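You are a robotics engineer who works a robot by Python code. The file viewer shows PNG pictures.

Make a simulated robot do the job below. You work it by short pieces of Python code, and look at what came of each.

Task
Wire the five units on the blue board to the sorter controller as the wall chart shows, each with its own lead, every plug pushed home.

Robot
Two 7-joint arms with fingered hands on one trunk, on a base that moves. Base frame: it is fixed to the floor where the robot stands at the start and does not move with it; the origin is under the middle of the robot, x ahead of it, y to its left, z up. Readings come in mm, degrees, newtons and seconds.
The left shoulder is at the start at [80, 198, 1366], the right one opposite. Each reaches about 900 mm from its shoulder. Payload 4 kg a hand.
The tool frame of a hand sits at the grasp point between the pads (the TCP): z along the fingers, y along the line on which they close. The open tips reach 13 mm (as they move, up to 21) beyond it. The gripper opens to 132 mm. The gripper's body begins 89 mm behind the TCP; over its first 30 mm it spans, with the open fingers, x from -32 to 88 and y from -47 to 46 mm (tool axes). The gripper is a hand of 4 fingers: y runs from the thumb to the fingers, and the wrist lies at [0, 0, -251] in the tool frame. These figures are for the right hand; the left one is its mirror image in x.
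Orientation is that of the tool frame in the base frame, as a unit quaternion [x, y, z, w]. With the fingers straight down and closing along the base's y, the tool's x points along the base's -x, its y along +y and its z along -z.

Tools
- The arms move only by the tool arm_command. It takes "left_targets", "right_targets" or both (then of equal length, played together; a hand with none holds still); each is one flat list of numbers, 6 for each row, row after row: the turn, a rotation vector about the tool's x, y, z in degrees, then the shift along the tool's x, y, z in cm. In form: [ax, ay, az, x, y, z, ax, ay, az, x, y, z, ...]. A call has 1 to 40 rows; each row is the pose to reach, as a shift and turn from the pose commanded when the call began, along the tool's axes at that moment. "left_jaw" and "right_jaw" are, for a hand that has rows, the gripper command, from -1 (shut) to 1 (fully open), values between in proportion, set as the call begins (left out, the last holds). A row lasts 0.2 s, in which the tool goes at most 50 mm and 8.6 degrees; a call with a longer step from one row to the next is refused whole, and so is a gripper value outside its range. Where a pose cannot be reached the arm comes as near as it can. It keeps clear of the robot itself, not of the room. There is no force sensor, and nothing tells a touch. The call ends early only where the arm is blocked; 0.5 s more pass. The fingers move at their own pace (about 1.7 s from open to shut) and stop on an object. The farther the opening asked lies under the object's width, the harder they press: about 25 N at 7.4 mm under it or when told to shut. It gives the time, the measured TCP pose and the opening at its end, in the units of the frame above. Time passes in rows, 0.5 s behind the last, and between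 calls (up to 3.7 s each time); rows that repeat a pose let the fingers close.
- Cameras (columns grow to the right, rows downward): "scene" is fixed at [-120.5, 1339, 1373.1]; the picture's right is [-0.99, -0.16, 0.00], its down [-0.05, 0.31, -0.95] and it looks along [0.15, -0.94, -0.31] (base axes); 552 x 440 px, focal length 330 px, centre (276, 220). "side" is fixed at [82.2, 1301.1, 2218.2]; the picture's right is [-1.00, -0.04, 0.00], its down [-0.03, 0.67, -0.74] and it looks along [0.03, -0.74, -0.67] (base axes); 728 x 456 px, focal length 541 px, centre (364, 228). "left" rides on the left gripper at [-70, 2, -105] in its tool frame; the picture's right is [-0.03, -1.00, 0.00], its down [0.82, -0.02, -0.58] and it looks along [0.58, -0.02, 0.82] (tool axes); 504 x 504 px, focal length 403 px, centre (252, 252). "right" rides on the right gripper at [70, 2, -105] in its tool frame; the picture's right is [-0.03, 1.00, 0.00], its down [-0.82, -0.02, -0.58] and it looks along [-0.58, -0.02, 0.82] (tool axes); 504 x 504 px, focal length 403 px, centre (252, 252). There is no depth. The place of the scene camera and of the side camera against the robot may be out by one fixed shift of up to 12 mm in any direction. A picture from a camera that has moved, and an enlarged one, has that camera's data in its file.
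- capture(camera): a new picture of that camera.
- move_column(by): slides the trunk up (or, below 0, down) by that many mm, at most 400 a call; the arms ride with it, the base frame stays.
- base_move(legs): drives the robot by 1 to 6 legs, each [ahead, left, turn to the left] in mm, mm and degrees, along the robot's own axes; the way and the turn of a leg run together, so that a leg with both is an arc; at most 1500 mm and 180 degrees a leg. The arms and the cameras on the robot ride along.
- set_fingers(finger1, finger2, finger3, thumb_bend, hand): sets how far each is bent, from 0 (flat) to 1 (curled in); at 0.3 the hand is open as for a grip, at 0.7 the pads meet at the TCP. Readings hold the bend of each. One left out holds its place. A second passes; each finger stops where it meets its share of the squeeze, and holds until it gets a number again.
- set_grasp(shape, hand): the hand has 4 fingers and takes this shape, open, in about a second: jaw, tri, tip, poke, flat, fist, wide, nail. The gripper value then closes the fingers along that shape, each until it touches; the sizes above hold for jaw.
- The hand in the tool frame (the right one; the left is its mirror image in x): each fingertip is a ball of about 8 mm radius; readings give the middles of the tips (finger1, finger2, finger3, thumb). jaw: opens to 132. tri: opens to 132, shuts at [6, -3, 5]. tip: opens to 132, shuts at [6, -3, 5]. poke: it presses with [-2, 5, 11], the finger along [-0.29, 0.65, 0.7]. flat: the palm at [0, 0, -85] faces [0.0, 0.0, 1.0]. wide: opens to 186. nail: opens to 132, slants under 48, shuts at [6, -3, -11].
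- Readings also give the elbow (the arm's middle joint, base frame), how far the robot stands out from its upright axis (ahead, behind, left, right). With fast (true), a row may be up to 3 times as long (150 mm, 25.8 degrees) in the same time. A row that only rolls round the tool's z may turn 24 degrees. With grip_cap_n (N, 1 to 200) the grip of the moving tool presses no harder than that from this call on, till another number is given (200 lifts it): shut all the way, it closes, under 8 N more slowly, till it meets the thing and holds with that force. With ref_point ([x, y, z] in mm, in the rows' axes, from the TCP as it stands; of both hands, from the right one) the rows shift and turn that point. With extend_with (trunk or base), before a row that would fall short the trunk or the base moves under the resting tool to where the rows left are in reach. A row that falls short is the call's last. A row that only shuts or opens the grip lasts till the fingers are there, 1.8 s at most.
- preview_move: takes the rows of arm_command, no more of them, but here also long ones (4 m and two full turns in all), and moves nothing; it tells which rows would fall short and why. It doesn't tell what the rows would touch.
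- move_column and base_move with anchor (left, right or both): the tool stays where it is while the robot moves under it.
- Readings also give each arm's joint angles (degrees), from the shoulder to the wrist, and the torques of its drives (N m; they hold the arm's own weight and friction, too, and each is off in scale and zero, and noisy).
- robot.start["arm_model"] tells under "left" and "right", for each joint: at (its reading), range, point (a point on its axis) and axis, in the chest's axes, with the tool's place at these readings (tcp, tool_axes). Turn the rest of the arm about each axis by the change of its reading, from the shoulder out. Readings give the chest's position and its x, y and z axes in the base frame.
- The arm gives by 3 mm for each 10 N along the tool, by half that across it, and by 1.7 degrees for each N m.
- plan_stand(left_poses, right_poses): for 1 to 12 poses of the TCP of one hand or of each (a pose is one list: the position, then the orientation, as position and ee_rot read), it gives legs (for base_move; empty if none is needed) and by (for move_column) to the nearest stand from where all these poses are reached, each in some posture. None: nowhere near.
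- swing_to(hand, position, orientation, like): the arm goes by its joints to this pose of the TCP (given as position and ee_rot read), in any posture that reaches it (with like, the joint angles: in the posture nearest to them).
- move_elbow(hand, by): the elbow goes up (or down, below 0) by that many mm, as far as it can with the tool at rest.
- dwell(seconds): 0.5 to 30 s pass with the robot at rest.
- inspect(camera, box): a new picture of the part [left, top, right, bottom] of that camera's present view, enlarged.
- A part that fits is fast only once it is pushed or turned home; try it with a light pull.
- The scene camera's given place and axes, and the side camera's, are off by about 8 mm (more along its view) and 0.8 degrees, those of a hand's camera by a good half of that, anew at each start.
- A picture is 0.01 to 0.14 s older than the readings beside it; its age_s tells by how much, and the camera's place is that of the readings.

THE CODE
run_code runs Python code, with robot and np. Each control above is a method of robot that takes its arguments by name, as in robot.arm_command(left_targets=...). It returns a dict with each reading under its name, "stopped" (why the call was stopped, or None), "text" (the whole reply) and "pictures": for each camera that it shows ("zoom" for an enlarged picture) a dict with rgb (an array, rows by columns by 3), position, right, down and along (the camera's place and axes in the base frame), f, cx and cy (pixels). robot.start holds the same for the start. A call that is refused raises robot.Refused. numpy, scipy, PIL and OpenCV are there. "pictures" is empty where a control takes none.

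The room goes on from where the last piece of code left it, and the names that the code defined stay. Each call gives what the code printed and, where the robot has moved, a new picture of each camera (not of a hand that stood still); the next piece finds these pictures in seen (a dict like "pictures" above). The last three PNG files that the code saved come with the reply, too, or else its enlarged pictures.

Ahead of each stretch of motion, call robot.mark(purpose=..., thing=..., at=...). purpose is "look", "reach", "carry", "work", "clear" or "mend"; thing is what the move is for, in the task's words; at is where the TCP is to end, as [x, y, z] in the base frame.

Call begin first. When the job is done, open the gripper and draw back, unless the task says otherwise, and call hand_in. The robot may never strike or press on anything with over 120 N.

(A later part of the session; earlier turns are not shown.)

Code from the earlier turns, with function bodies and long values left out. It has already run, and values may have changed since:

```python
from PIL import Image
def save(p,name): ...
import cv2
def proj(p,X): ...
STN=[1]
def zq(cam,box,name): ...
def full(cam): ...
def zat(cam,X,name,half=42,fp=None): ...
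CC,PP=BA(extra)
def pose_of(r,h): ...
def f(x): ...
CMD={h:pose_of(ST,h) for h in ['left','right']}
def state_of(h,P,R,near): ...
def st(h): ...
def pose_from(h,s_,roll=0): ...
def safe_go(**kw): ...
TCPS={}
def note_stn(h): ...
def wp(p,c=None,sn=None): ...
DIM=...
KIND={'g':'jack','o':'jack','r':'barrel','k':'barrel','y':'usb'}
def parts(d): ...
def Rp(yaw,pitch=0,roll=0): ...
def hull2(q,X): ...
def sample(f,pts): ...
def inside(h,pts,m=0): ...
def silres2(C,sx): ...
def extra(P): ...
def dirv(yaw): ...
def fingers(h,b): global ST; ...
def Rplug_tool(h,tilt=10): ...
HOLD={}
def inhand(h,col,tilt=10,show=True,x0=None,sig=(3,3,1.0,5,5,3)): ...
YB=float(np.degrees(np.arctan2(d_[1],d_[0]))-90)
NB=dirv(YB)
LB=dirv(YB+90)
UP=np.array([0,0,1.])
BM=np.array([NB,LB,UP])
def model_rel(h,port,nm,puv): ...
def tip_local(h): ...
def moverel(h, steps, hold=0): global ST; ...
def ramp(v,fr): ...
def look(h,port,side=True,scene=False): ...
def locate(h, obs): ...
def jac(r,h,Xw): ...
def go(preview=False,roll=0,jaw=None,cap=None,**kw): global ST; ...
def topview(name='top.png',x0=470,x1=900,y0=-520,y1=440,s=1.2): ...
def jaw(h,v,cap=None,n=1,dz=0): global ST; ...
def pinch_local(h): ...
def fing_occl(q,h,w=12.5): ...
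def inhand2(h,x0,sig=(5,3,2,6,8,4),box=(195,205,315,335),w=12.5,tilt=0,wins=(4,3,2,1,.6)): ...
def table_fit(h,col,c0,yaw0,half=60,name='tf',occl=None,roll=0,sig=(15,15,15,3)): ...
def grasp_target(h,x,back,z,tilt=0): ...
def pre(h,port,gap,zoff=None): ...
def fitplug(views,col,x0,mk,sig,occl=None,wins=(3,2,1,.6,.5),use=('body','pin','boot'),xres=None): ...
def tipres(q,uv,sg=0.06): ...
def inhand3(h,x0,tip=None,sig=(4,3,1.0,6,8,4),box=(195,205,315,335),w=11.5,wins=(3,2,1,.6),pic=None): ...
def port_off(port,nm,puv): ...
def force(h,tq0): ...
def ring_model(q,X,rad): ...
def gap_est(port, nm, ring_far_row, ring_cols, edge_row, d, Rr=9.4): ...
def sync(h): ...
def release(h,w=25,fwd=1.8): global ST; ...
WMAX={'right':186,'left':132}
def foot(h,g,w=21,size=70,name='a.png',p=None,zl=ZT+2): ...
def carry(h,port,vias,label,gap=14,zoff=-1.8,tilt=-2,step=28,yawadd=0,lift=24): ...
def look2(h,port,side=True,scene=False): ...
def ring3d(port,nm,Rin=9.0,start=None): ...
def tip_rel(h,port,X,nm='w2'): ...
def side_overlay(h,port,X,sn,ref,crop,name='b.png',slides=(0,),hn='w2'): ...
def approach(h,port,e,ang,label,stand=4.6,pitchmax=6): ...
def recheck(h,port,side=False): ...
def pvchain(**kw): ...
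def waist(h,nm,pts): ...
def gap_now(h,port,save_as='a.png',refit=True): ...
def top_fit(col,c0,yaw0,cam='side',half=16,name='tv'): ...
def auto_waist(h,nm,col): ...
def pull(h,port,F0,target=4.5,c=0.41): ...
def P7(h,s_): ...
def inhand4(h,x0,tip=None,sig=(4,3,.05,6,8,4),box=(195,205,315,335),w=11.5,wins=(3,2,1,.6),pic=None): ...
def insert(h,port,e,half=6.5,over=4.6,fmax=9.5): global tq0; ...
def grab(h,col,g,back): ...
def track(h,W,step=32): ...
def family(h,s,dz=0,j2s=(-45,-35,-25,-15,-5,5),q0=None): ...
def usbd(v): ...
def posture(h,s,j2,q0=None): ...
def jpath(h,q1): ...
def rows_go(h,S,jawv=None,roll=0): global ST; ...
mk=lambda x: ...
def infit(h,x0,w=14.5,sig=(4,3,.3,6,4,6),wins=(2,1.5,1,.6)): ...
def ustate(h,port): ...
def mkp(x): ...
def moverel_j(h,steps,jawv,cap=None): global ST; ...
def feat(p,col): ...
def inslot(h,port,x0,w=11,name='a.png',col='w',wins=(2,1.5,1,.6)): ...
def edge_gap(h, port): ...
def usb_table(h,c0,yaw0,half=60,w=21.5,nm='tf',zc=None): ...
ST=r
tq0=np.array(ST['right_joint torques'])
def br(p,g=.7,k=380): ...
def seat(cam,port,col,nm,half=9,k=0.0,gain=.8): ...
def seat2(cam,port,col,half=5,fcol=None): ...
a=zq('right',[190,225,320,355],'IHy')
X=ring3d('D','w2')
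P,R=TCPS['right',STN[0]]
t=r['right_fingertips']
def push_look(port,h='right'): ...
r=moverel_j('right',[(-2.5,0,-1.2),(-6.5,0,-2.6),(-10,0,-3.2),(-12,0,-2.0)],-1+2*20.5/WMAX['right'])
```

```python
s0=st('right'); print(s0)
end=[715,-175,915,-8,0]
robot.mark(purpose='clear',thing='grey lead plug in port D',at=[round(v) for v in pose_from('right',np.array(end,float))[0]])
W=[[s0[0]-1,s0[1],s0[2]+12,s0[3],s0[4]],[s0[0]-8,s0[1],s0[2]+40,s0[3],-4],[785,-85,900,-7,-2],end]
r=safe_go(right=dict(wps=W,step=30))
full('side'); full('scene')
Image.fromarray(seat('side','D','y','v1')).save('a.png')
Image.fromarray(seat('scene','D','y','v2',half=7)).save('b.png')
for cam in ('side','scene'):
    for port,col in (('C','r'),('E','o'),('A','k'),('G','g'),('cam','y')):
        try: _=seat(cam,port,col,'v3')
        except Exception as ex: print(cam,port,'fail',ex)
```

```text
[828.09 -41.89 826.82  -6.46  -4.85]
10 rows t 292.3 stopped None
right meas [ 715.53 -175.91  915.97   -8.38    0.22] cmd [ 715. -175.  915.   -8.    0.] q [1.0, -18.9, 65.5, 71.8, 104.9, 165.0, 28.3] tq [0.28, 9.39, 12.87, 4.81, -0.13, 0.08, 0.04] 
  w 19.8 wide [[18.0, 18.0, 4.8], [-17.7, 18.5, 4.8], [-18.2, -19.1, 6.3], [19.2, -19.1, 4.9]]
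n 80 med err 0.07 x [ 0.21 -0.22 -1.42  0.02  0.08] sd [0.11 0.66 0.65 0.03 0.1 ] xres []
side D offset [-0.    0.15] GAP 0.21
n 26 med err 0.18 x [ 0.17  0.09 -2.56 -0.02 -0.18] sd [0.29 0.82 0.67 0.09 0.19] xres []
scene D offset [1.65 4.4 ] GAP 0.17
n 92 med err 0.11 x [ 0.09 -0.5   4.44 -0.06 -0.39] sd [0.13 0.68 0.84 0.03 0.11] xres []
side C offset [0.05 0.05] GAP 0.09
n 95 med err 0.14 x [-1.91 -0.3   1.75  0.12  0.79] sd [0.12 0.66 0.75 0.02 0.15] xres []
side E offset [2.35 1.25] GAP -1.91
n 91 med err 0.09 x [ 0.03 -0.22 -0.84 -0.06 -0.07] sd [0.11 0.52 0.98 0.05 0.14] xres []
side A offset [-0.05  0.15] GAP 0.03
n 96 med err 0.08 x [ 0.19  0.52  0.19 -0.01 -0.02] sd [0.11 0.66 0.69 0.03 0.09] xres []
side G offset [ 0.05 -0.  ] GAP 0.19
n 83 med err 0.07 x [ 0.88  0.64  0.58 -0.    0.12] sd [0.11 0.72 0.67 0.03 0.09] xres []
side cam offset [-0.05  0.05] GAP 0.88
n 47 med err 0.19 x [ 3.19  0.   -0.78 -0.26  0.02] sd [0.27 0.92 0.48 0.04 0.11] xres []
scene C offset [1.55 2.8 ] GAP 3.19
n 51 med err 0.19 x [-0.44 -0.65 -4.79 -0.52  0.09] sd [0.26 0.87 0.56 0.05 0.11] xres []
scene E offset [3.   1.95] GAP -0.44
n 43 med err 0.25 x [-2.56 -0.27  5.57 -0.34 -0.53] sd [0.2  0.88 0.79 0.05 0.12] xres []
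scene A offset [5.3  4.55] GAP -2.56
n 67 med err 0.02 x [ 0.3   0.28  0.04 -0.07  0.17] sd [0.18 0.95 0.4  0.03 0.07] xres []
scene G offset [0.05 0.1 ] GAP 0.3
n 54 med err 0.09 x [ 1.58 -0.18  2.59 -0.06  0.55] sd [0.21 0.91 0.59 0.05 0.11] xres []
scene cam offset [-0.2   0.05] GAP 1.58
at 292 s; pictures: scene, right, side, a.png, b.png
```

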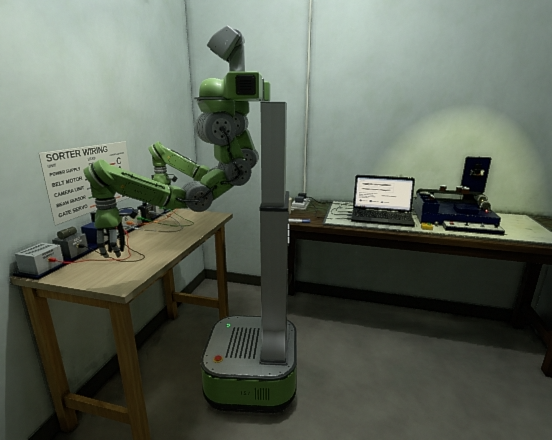

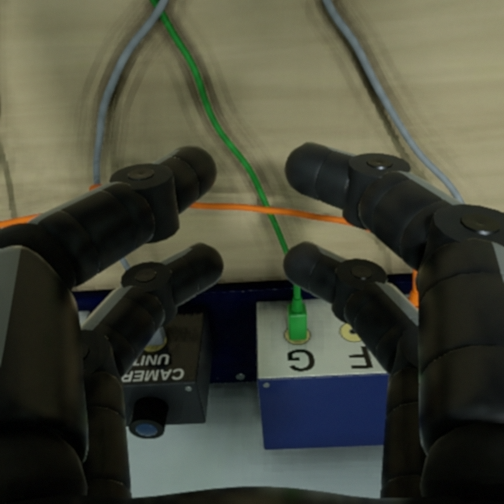

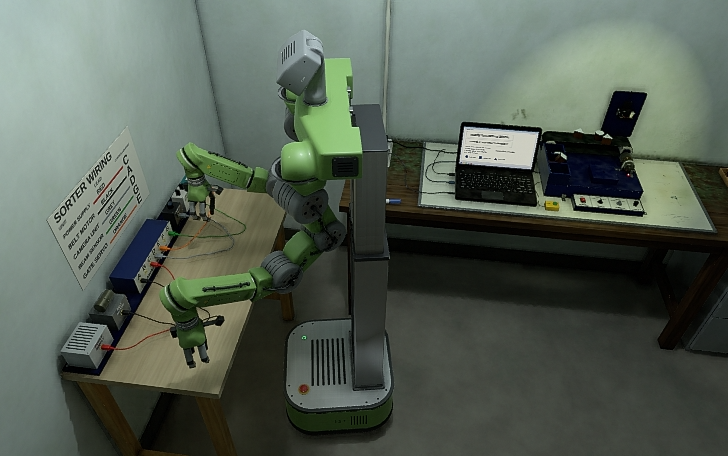

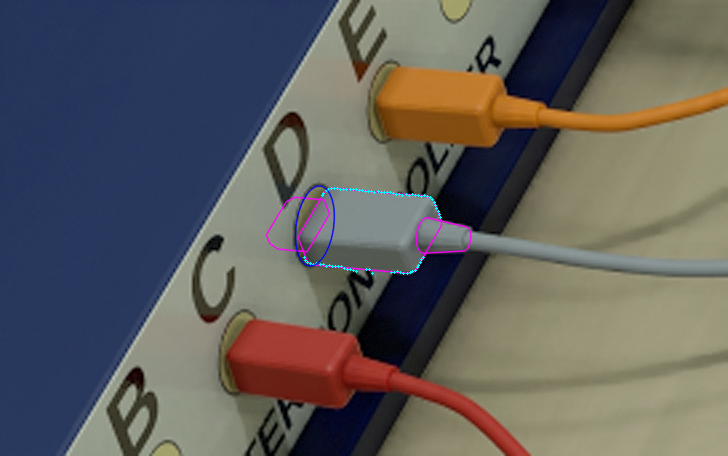

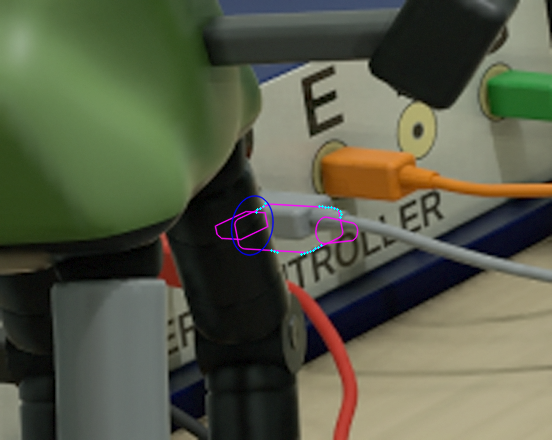

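```python
tgt=PP['cam']-NB*33.6
hv=[tgt[0]-1,tgt[1],tgt[2]+18,YB,-3]
robot.mark(purpose='reach',thing='grey lead plug in the camera unit',at=[round(v) for v in pose_from('right',np.array([*tgt,YB,-3]))[0]])
W=[[765,-240,895,-6,-2],[798,-265,868,YB,-3],hv]
r=safe_go(right=dict(wps=W,step=26),jaw={'right':-1+2*25/WMAX['right']})
note_stn('right'); a=zat('right',PP['cam']-3*NB,'w2',42); save(a,'a.png'); print(proj(wp(a),PP['cam']))
```

```text
9 rows t 294.6 stopped None
right meas [ 803.38 -268.04  847.27   -5.96   -2.98] cmd [ 804.62 -267.01  847.32   -5.64   -3.  ] q [13.4, 9.6, 39.4, 56.0, 127.6, 137.9, 36.3] tq [0.5, 14.26, 13.19, 4.67, 0.03, -0.07, 0.09] 
  w 23.8 wide [[18.3, 20.1, 4.6], [-18.3, 19.9, 5.1], [-16.9, -19.4, 6.3], [18.2, -20.1, 4.6]]
[254.34 280.23]
at 295 s; pictures: scene, right, side, a.png
```

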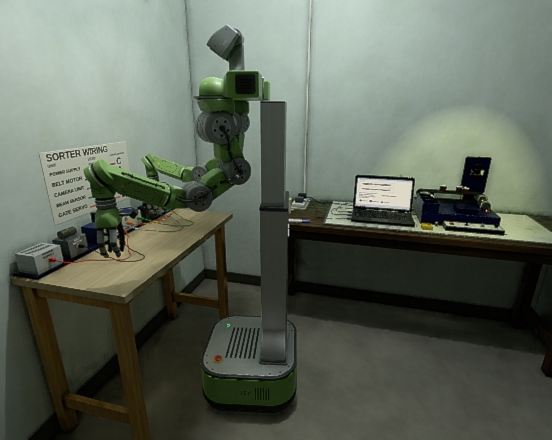

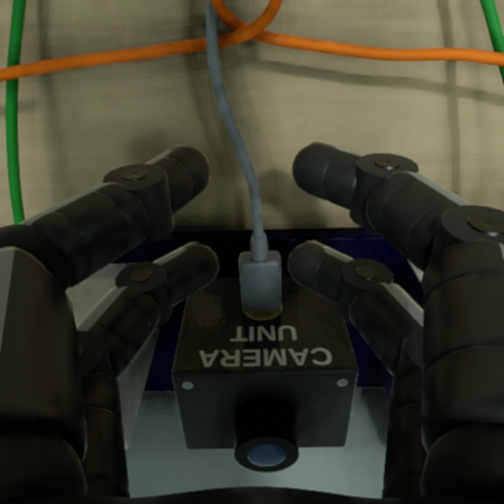

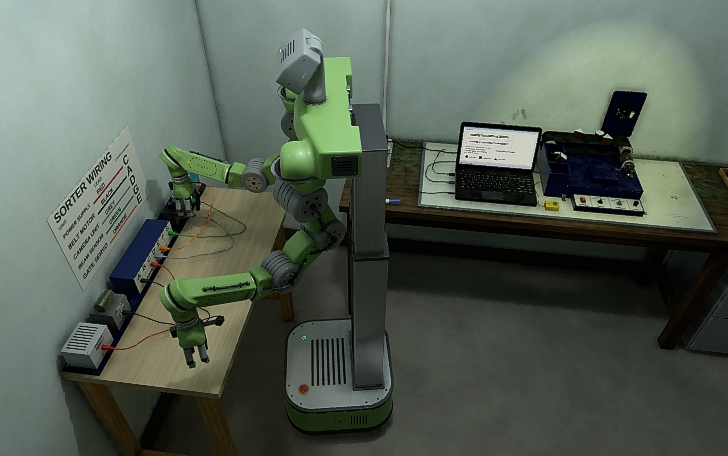

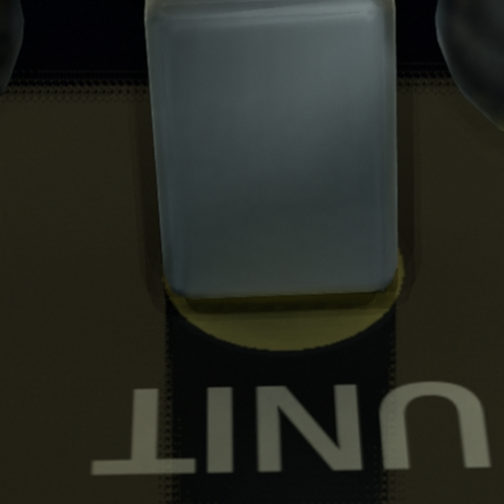

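```python
X=ring3d('cam','w2',start=(283,272)); P,R=TCPS['right',STN[0]]; rel=BM@(P+R@pinch_local('right')-X); print('pinch rel port',rel)
edge_gap('right','cam')
a=zat('right',PP['cam']-16*NB,'IHz',60); q=wp(a); d=HOLD['right']['d']
def mkp(x):
    R_=Rp(YB+x[1],x[2],x[3]); T=X+x[4]*UP+x[5]*LB
    return d,T-R_[:,0]*(x[0]+d['L']/2),R_
x,ims=fitplug([q],'w',[.8,.5,1,0,0,0],mkp,np.array([3,3,4,3,.3,.5]),wins=(2,1.5,1,.6),use=('body','boot')); Image.fromarray(ims[0]).save('a.png')
```

```text
ring n 51 err 0.027 centre px [283.32 268.57] vs map (N,L,U) [ 0.06  2.18 -1.33]
pinch rel port [-35.68  -3.23  18.75]
ring n 50 err 0.024 centre px [283.33 268.71] vs map (N,L,U) [ 0.22  2.19 -1.5 ]
EDGE GAP 0.9
n 100 med err 0.02 x [ 0.88  1.32  0.42  0.66 -0.03 -0.1 ] sd [0.32 0.17 1.21 0.89 0.26 0.07] xres []
at 295 s; pictures: b.png, a.png
```

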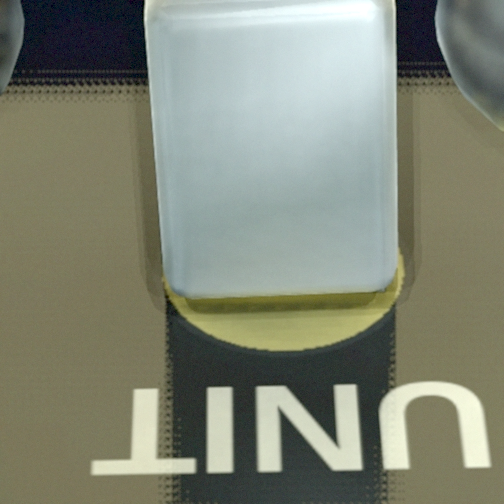

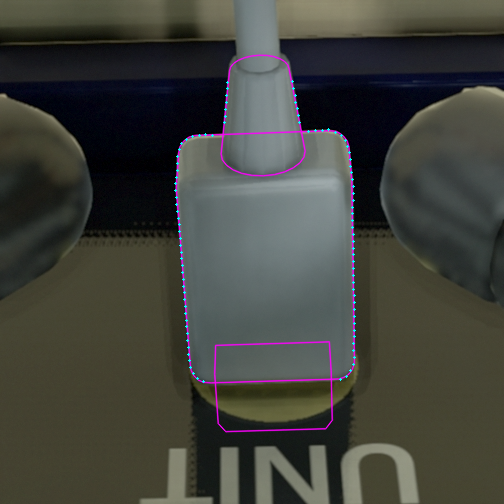

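```python
dv=np.array([-34.3,-0.7,-0.9])-rel; print(dv)
r=moverel_j('right',[dv*[.6,.7,.3],dv*[.9,1,.65],dv*[1,1,.9],dv],-1+2*25/WMAX['right'])
tq0=np.array(ST['right_joint torques'])
push_look('cam')
```

```text
[  1.38   2.53 -19.65]
t 295.7 None meas-cmd [-1.7  -1.68 -0.2 ] [[18.3, 20.1, 4.6], [-18.3, 19.9, 5.1], [-16.9, -19.4, 6.3], [18.2, -20.1, 4.6]] tq [0.88, 13.86, 13.28, 5.12, -0.01, -0.09, 0.1]
ring n 50 err 0.021 centre px [268.09 281.89] vs map (N,L,U) [ 0.49  0.86 -0.99]
pinch rel port (N,L,U) [-35.24  -0.19  -1.12]
ring n 50 err 0.021 centre px [268.09 281.89] vs map (N,L,U) [ 0.49  0.86 -0.99]
EDGE GAP 0.93
at 296 s; pictures: scene, right, side, a.png, b.png
```

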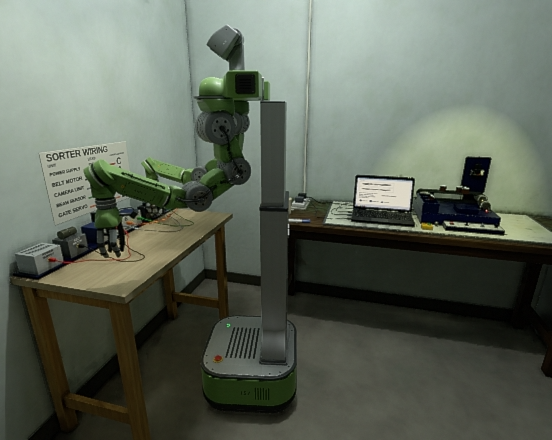

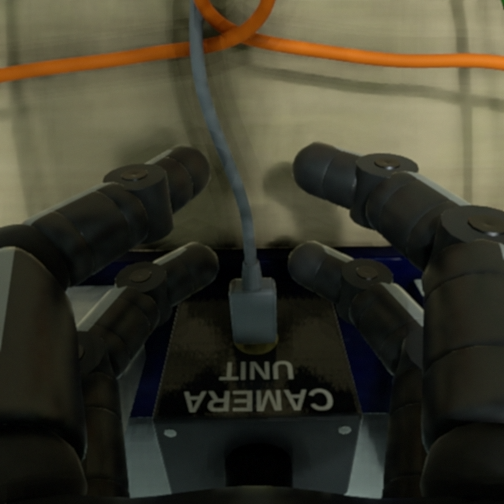

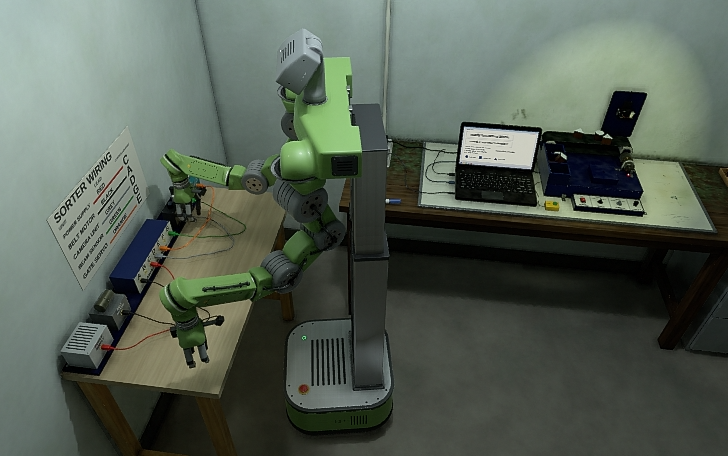

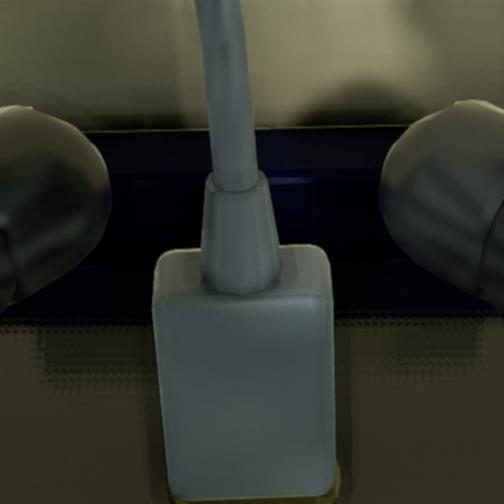

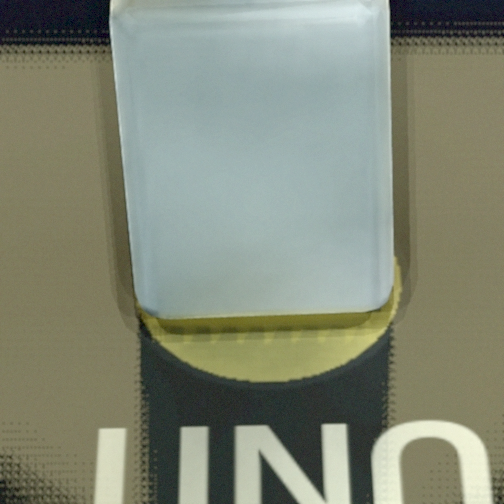

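```python
robot.mark(purpose='work',thing='grey lead plug into the camera unit',at=[round(v) for v in CMD['right'][0]+2*NB])
r=moverel_j('right',[(0.5,-.3,0.2)]*4,-1,cap=15)
t=r['right_fingertips']
if t[1][1]-t[2][1]>23: r=jaw('right',-1)
r=moverel('right',[(2.2,0,.9),(4.4,0,1.8),(6.4,0,2.6)]); FL=force('right',tq0)
push_look('cam')
```

```text
t 298.3 None meas-cmd [-1.98 -0.55  1.2 ] [[17.8, 7.1, 6.4], [-18.0, 9.8, 5.6], [-18.4, -6.7, 6.1], [18.5, -2.8, 6.5]] tq [-0.4, 15.47, 13.55, 5.16, 0.3, 0.01, 0.11]
t 299.2 stopped None meas-cmd (N,L,U) [-7.42 -0.18 -2.12] tips [[-18.6, 9.0, 4.9], [-18.3, -7.7, 5.9]] tq [-1.64, 21.99, 18.23, 7.99, 0.48, -1.84, -0.01]
force by hand (N,L,U) [14.64  2.03 -0.18]
ring n 48 err 0.025 centre px [272.16 279.28] vs map (N,L,U) [-0.17  1.2  -0.11]
pinch rel port (N,L,U) [-33.06   0.83  -1.07]
ring n 48 err 0.025 centre px [272.16 279.28] vs map (N,L,U) [-0.17  1.2  -0.11]
EDGE GAP 0.66
at 299 s; pictures: scene, right, side, a.png, b.png
```

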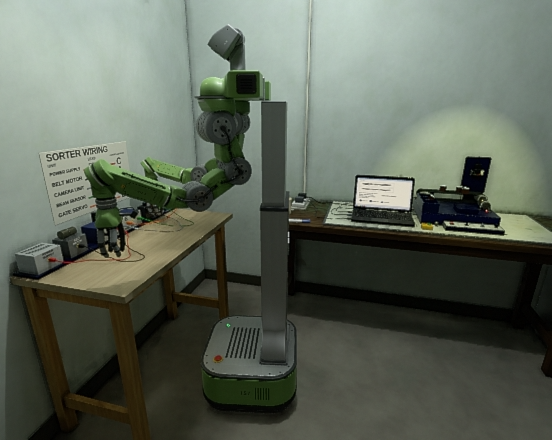

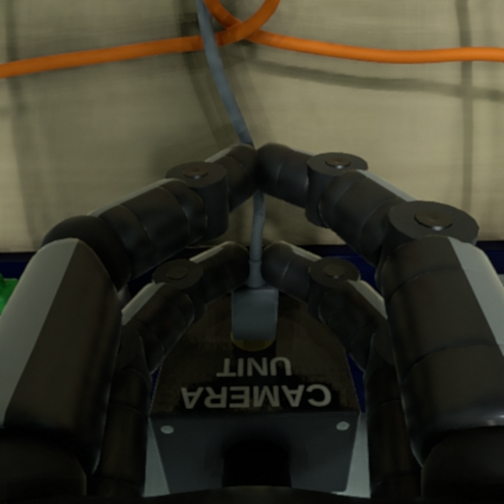

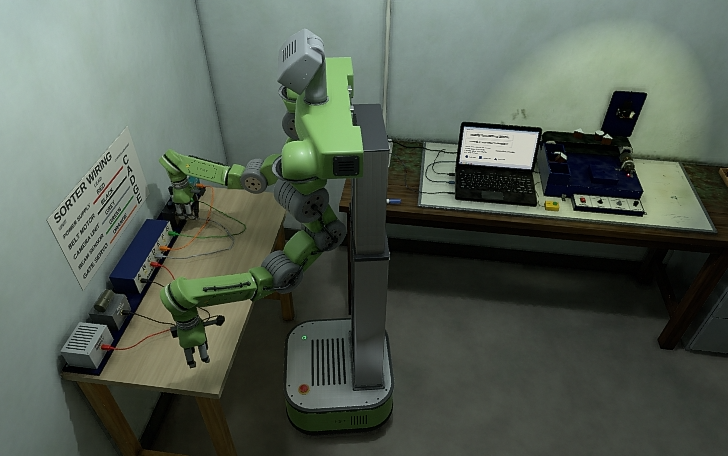

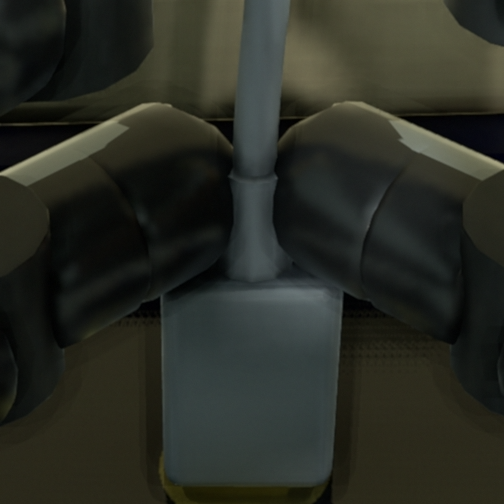

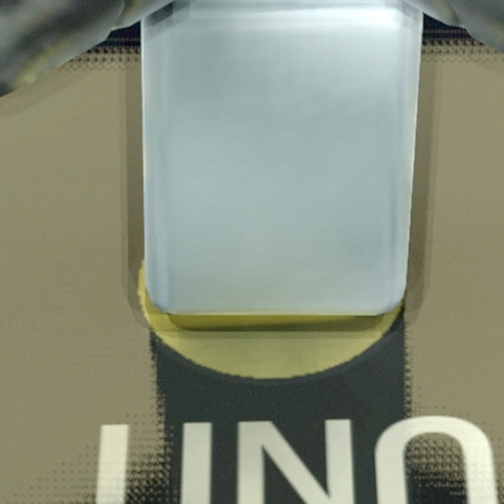

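```python
r=moverel('right',[(1.8,-.5,.9),(3.6,-.9,1.8),(5.2,-1.1,2.6)]); FL=force('right',tq0)
push_look('cam')
```

```text
t 300.1 stopped None meas-cmd (N,L,U) [-10.76  -0.25  -3.58] tips [[-18.6, 9.0, 4.9], [-18.3, -7.7, 5.9]] tq [-0.93, 28.13, 22.14, 9.97, 0.52, -3.32, 0.04]
force by hand (N,L,U) [24.76  1.74  0.15]
ring n 42 err 0.023 centre px [261.64 296.66] vs map (N,L,U) [0.64 0.73 0.2 ]
pinch rel port (N,L,U) [-32.3   -0.05   0.11]
ring n 42 err 0.023 centre px [261.64 296.66] vs map (N,L,U) [0.64 0.73 0.2 ]
EDGE GAP 0.07
at 300 s; pictures: scene, side, a.png, b.png
```

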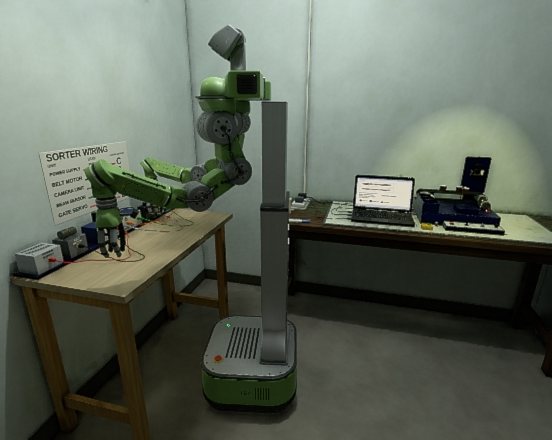

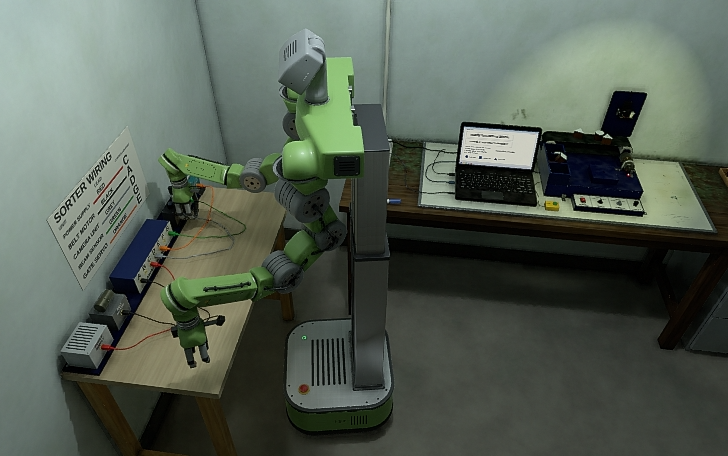

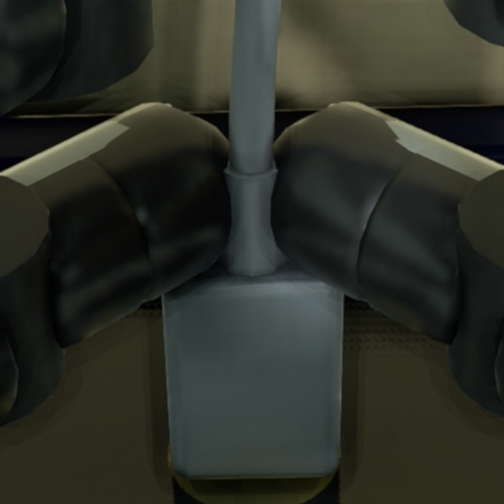

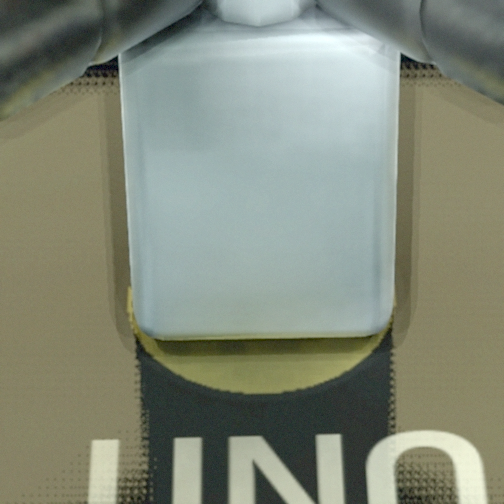

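```python
r=moverel('right',[(1.4,0,.5),(2.6,0,.9)]); FL=force('right',tq0)
push_look('cam')
```

```text
t 300.6 stopped None meas-cmd (N,L,U) [-13.19  -0.13  -4.17] tips [[-18.6, 9.0, 4.9], [-18.3, -7.7, 5.9]] tq [-2.06, 30.24, 24.25, 10.72, 0.64, -3.75, -0.01]
force by hand (N,L,U) [28.47  2.35  0.73]
ring n 41 err 0.018 centre px [272.19 289.8 ] vs map (N,L,U) [ 0.7   1.17 -0.3 ]
pinch rel port (N,L,U) [-32.14   0.04   0.67]
ring n 41 err 0.018 centre px [272.19 289.8 ] vs map (N,L,U) [ 0.7   1.17 -0.3 ]
EDGE GAP -0.09
at 301 s; pictures: scene, side, a.png, b.png
```

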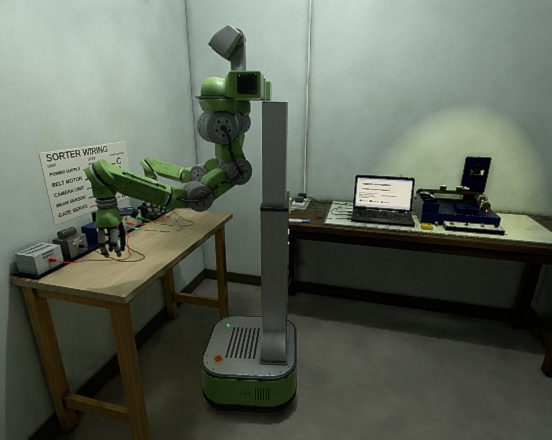

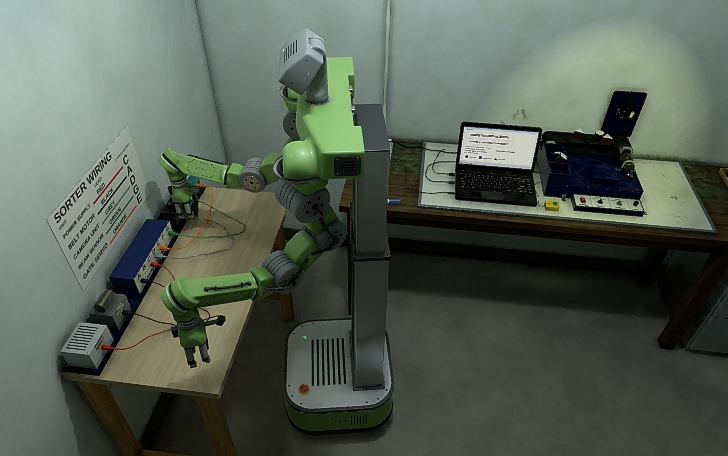

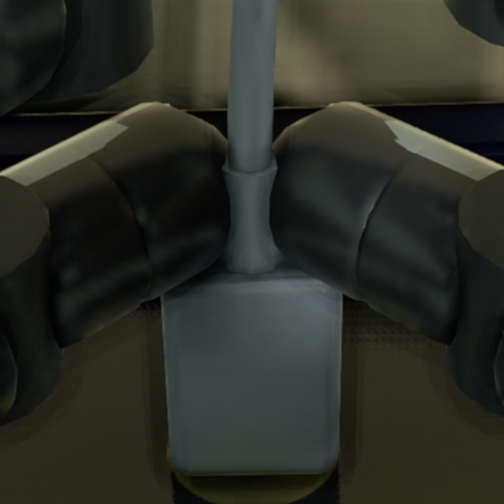

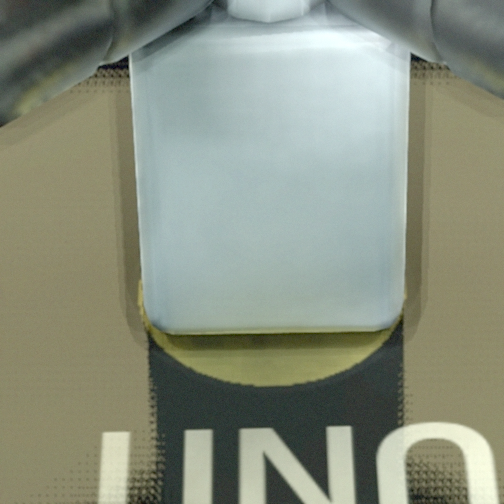

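```python
r=moverel('right',[(-13.6*f,0.3*f,-6.2*f) for f in (.3,.6,.85,.97,1)]); F=force('right',tq0)
push_look('cam')
```

```text
t 301.9 stopped None meas-cmd (N,L,U) [-1.72 -0.53  0.42] tips [[-18.6, 9.0, 4.9], [-18.0, -6.9, 5.4]] tq [0.5, 14.47, 13.34, 5.42, 0.19, 0.06, 0.08]
force by hand (N,L,U) [-0.15  0.8   0.83]
ring n 44 err 0.024 centre px [269.02 282.58] vs map (N,L,U) [-0.14  1.12 -0.33]
pinch rel port (N,L,U) [-33.56  -0.25  -1.2 ]
ring n 44 err 0.024 centre px [269.02 282.58] vs map (N,L,U) [-0.14  1.12 -0.33]
EDGE GAP 0.3
at 302 s; pictures: scene, left, side, a.png, b.png
```

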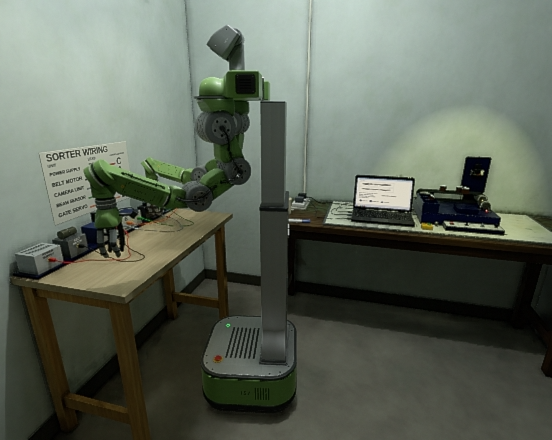

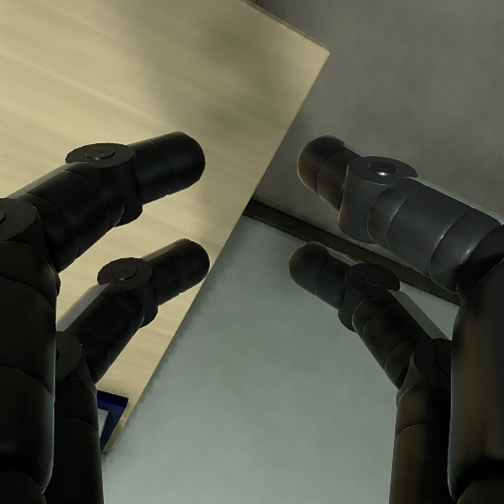

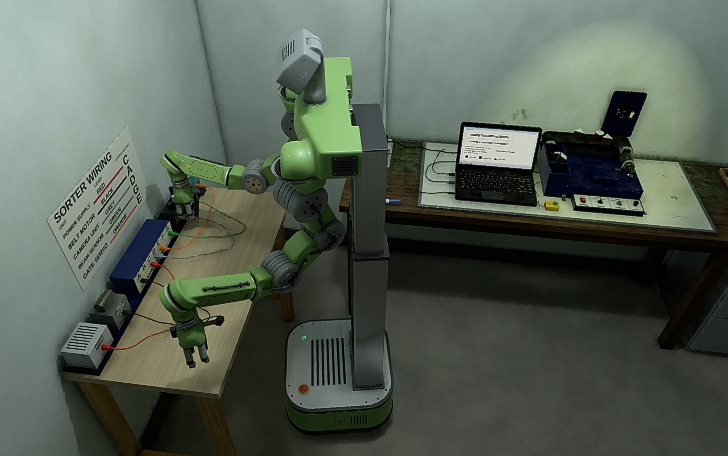

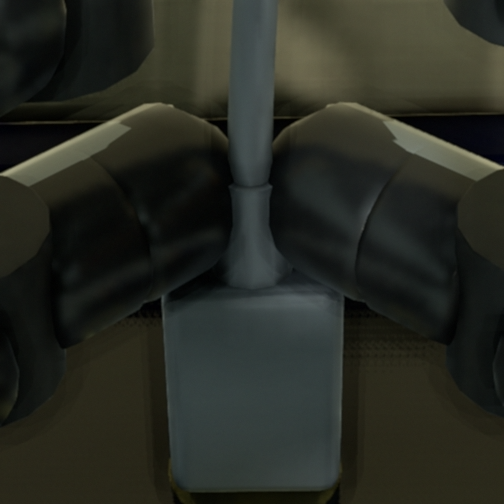

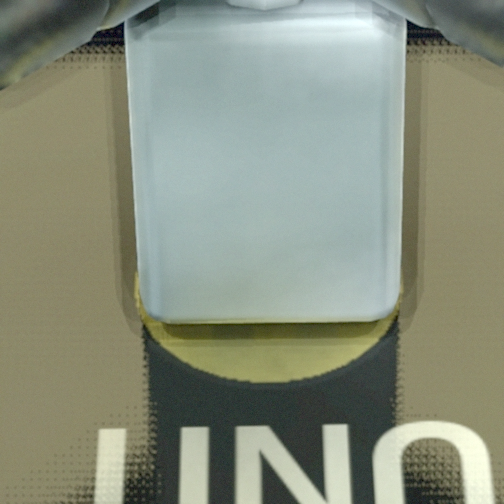

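```python
r=moverel('right',[(-1.3,0,-.3),(-2.3,0,-.6)]); F=force('right',tq0)
push_look('cam')
```

```text
t 302.4 stopped None meas-cmd (N,L,U) [ 0.28 -0.27  1.6 ] tips [[-18.6, 9.0, 4.9], [-18.0, -6.9, 5.4]] tq [-0.08, 13.03, 12.75, 5.08, 0.21, 0.67, -0.02]
force by hand (N,L,U) [-4.17  1.1   2.42]
ring n 43 err 0.022 centre px [273.08 279.68] vs map (N,L,U) [ 0.09  1.22 -0.54]
pinch rel port (N,L,U) [-34.09  -0.16  -0.45]
ring n 43 err 0.022 centre px [273.08 279.68] vs map (N,L,U) [ 0.09  1.22 -0.54]
EDGE GAP 0.2
at 302 s; pictures: scene, side, a.png, b.png
```

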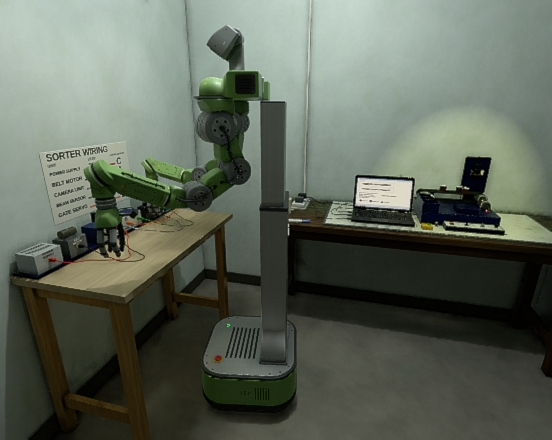

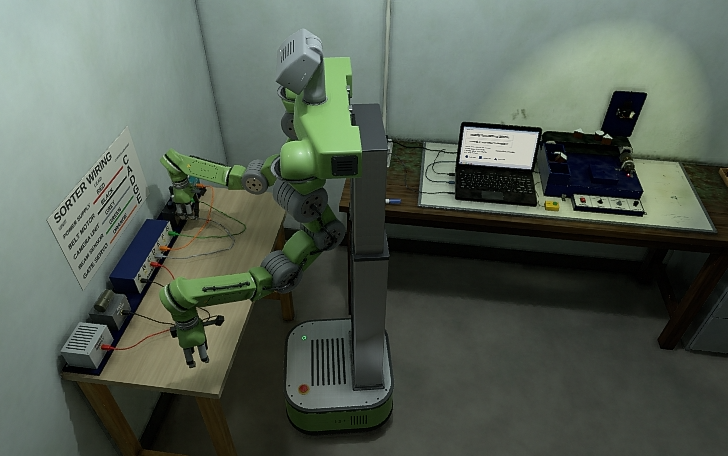

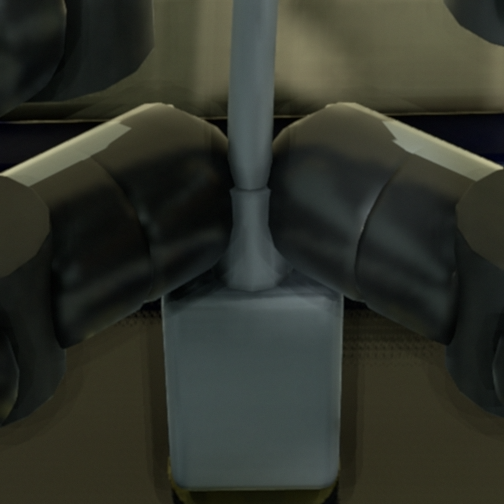

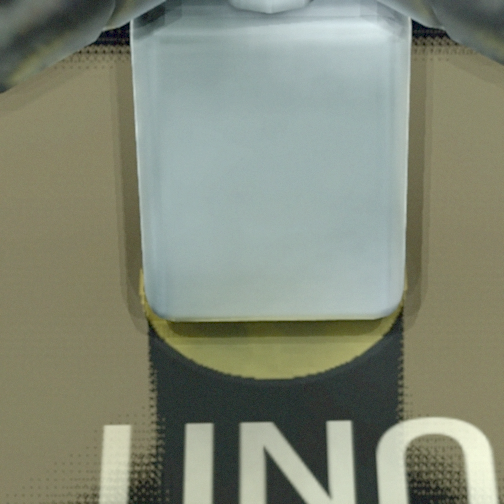

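```python
end=[665,-295,905,-6,0]
robot.mark(purpose='clear',thing='grey lead plug in the camera unit',at=[round(v) for v in pose_from('right',np.array(end,float))[0]])
r=moverel_j('right',[(1.0,0,.3)]*3,-1+2*28/WMAX['right'],cap=200)
s0=st('right')
W=[[s0[0]-1,s0[1],s0[2]+14,s0[3],s0[4]],[s0[0]-10,s0[1],s0[2]+48,s0[3],-2.5],[745,-280,900,-6,-1],end]
track('right',W)
r=safe_go(right=dict(wps=W,step=30))
full('side'); full('scene')
tiles=[]
for port,col in (('pow','r'),('belt','k'),('A','k'),('C','r'),('D','y'),('E','o'),('G','g'),('cam','y'),('beam','g'),('gate','o')):
    a=zat('side',PP[port]-12*NB,'fin_'+port,9); tiles.append(cv2.resize(br(a,.8,360)[130:330,250:500],None,fx=1.2,fy=1.2))
Image.fromarray(np.vstack([np.hstack(tiles[:5]),np.hstack(tiles[5:])])).save('a.png'); topview('c.png')
```

```text
t 303.3 None meas-cmd [-0.28  1.35  1.1 ] [[17.7, 21.8, 4.9], [-17.5, 22.0, 4.8], [-18.3, -22.8, 4.3], [17.6, -22.4, 5.0]] tq [0.77, 14.39, 12.84, 4.77, -0.05, -0.02, 0.08]
0 [ 13.  11.  37.  56. 129. 136.  38.] 0.0 0.0
5 [ 19. -23.  68.  71. 113. 156.  17.] 0.0 0.0
7 [ 21. -31.  71.  76. 113. 156.  14.] 0.2 0.0
9 rows t 305.6 stopped None
right meas [ 665.19 -293.64  905.19   -6.3    -0.02] cmd [ 665. -295.  905.   -6.   -0.] q [20.8, -31.2, 70.9, 76.4, 112.7, 156.8, 14.1] tq [-0.33, 7.06, 12.12, 4.8, -0.14, 0.08, 0.01] 
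  w 29.0 wide [[17.7, 21.8, 4.9], [-17.5, 22.0, 4.8], [-18.3, -22.1, 4.9], [17.6, -22.4, 5.0]]
at 306 s; pictures: scene, right, side, a.png, c.png
```

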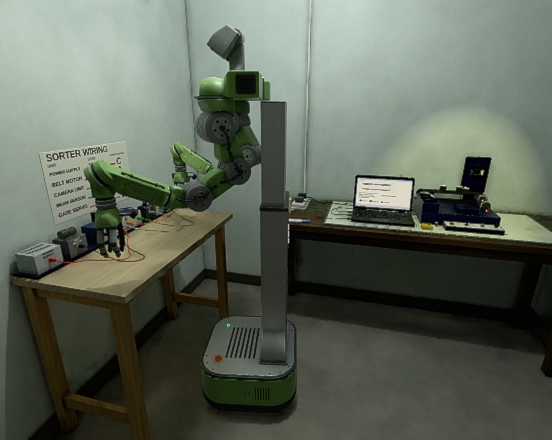

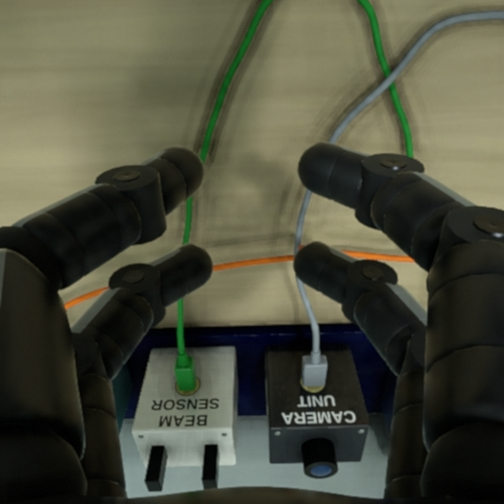

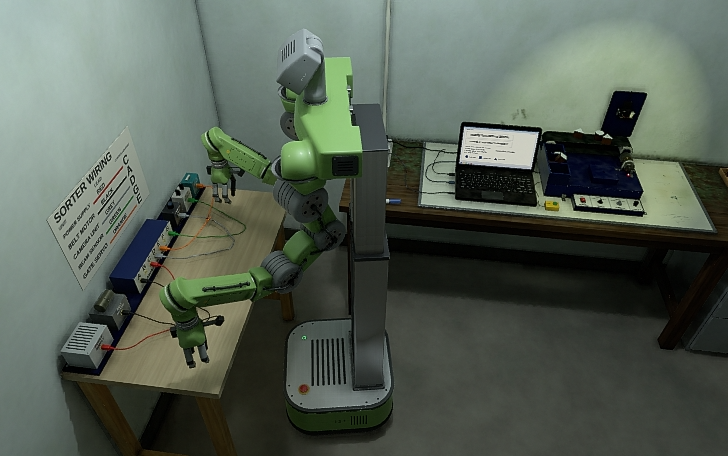

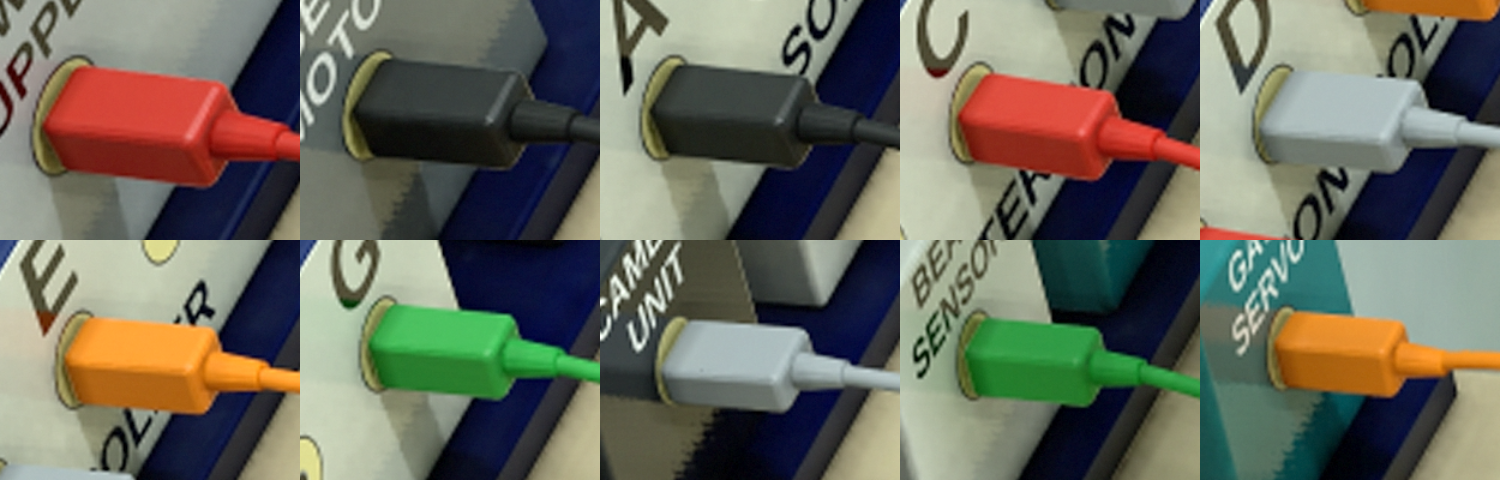

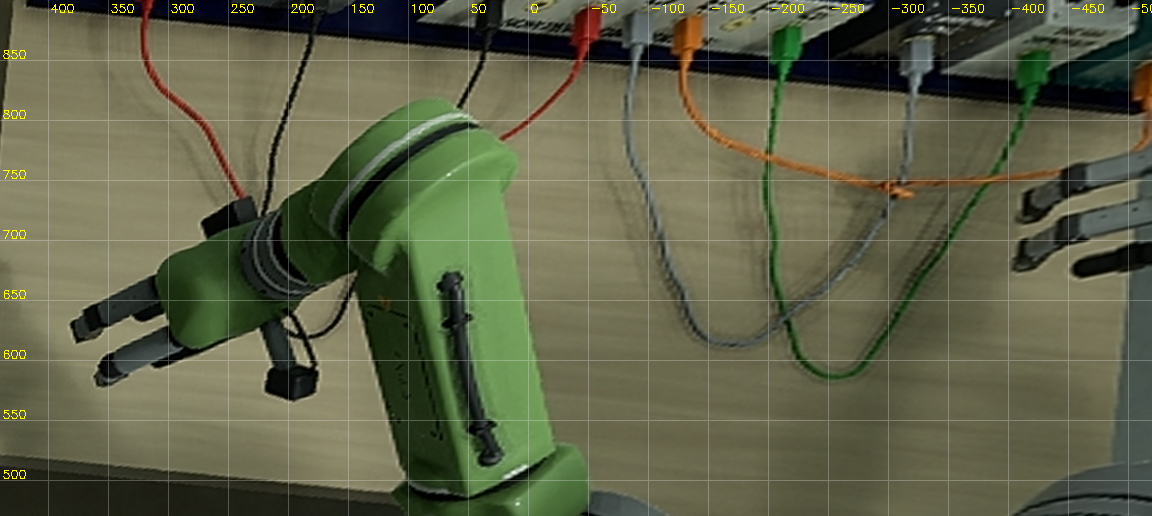

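```python
def seat3(cam,port,col,half=9):
    a=zat(cam,PP[port]-12*NB,'v3',half); q=wp(a); im=a['rgb'].astype(np.float32); d=dict(DIM[KIND[col]])
    f=cv2.GaussianBlur(np.minimum(im[...,0],im[...,1])-im[...,2],(0,0),1.0)
    ang=np.linspace(0,2*np.pi,160,endpoint=False); D=np.cos(ang)[:,None]*LB+np.sin(ang)[:,None]*UP
    vd=PP[port]-q['position']; vd/=np.linalg.norm(vd); e1=np.cross(vd,UP); e1/=np.linalg.norm(e1); e2=np.cross(vd,e1)
    def score(o):
        X=PP[port]+o[0]*e1+o[1]*e2; Hh=hull2(q,parts(d)['body']@Rp(YB).T+PP[port]-NB*(.3+d['L']/2))
        pi=proj(q,X+8.3*D); po=proj(q,X+9.8*D); ok=~inside(Hh,proj(q,PP[port]+8.3*D),4)
        return ((sample(f,pi[None])[0]-sample(f,po[None])[0])*ok).sum()
    g=np.arange(-.9,.91,.05); S=np.array([[score((u,v)) for v in g] for u in g]); i,j=np.unravel_index(S.argmax(),S.shape); o=np.array([g[i],g[j]])
    X=PP[port]+o[0]*e1+o[1]*e2
    def mk(x):
        dd=dict(d); kk=x[3]; dd.update(L=d['L']+2*kk,W=d['W']+2*kk,H=d['H']+2*kk); R_=Rp(YB+x[1],x[2],x[5]); return dd,X+x[4]*UP-R_[:,0]*(x[0]+d['L']/2),R_
    import io,contextlib
    with contextlib.redirect_stdout(io.StringIO()): x,ims=fitplug([q],'w' if col=='y' else col,[.3,0,1,0,0,0],mk,np.array([3,1.5,4,.3,.3,1 if col=='y' else 5]),wins=(2,1.5,1,.8),use=('body','boot'))
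    print(cam,port,'ring off',o.round(2),'gap %.2f yaw %.1f pitch %.1f k %.2f u %.2f roll %.1f'%tuple(x)); return ims[0][130:330,250:520]
T=[seat3('side',p,c) for p,c in (('pow','r'),('belt','k'),('A','k'),('C','r'),('D','y'),('E','o'),('G','g'),('cam','y'),('beam','g'),('gate','o'))]
Image.fromarray(np.vstack([np.hstack(T[:5]),np.hstack(T[5:])])).save('a.png')
save(zq('side',[35,120,165,300],'chart'),'b.png')
```

```text
side pow ring off [-0.05  0.05] gap 0.19 yaw 1.0 pitch 1.9 k -0.01 u -0.02 roll -1.7
side belt ring off [-0.05  0.05] gap 0.10 yaw 0.3 pitch -1.7 k -0.03 u -0.31 roll 1.3
side A ring off [-0.05  0.1 ] gap 0.02 yaw -0.4 pitch -1.0 k -0.04 u -0.15 roll 0.8
side C ring off [0.1  0.05] gap 0.08 yaw -0.0 pitch 5.2 k -0.07 u -0.35 roll 1.7
side D ring off [0.   0.15] gap 0.15 yaw 0.1 pitch -1.0 k 0.05 u 0.03 roll 0.6
side E ring off [0.1  0.05] gap 0.65 yaw 1.4 pitch 1.5 k 0.09 u 0.24 roll -4.2
side G ring off [ 0.05 -0.05] gap 0.16 yaw 2.0 pitch 1.4 k -0.02 u -0.04 roll 0.9
side cam ring off [-0.05  0.1 ] gap 0.45 yaw -0.1 pitch -1.1 k -0.06 u 0.34 roll -0.8
side beam ring off [-0.05  0.1 ] gap 0.15 yaw 1.8 pitch 1.4 k -0.05 u -0.19 roll -0.2
side gate ring off [-0.1  -0.25] gap 0.60 yaw 0.8 pitch 1.6 k 0.09 u -0.19 roll -2.2
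at 306 s; pictures: a.png, b.png
```

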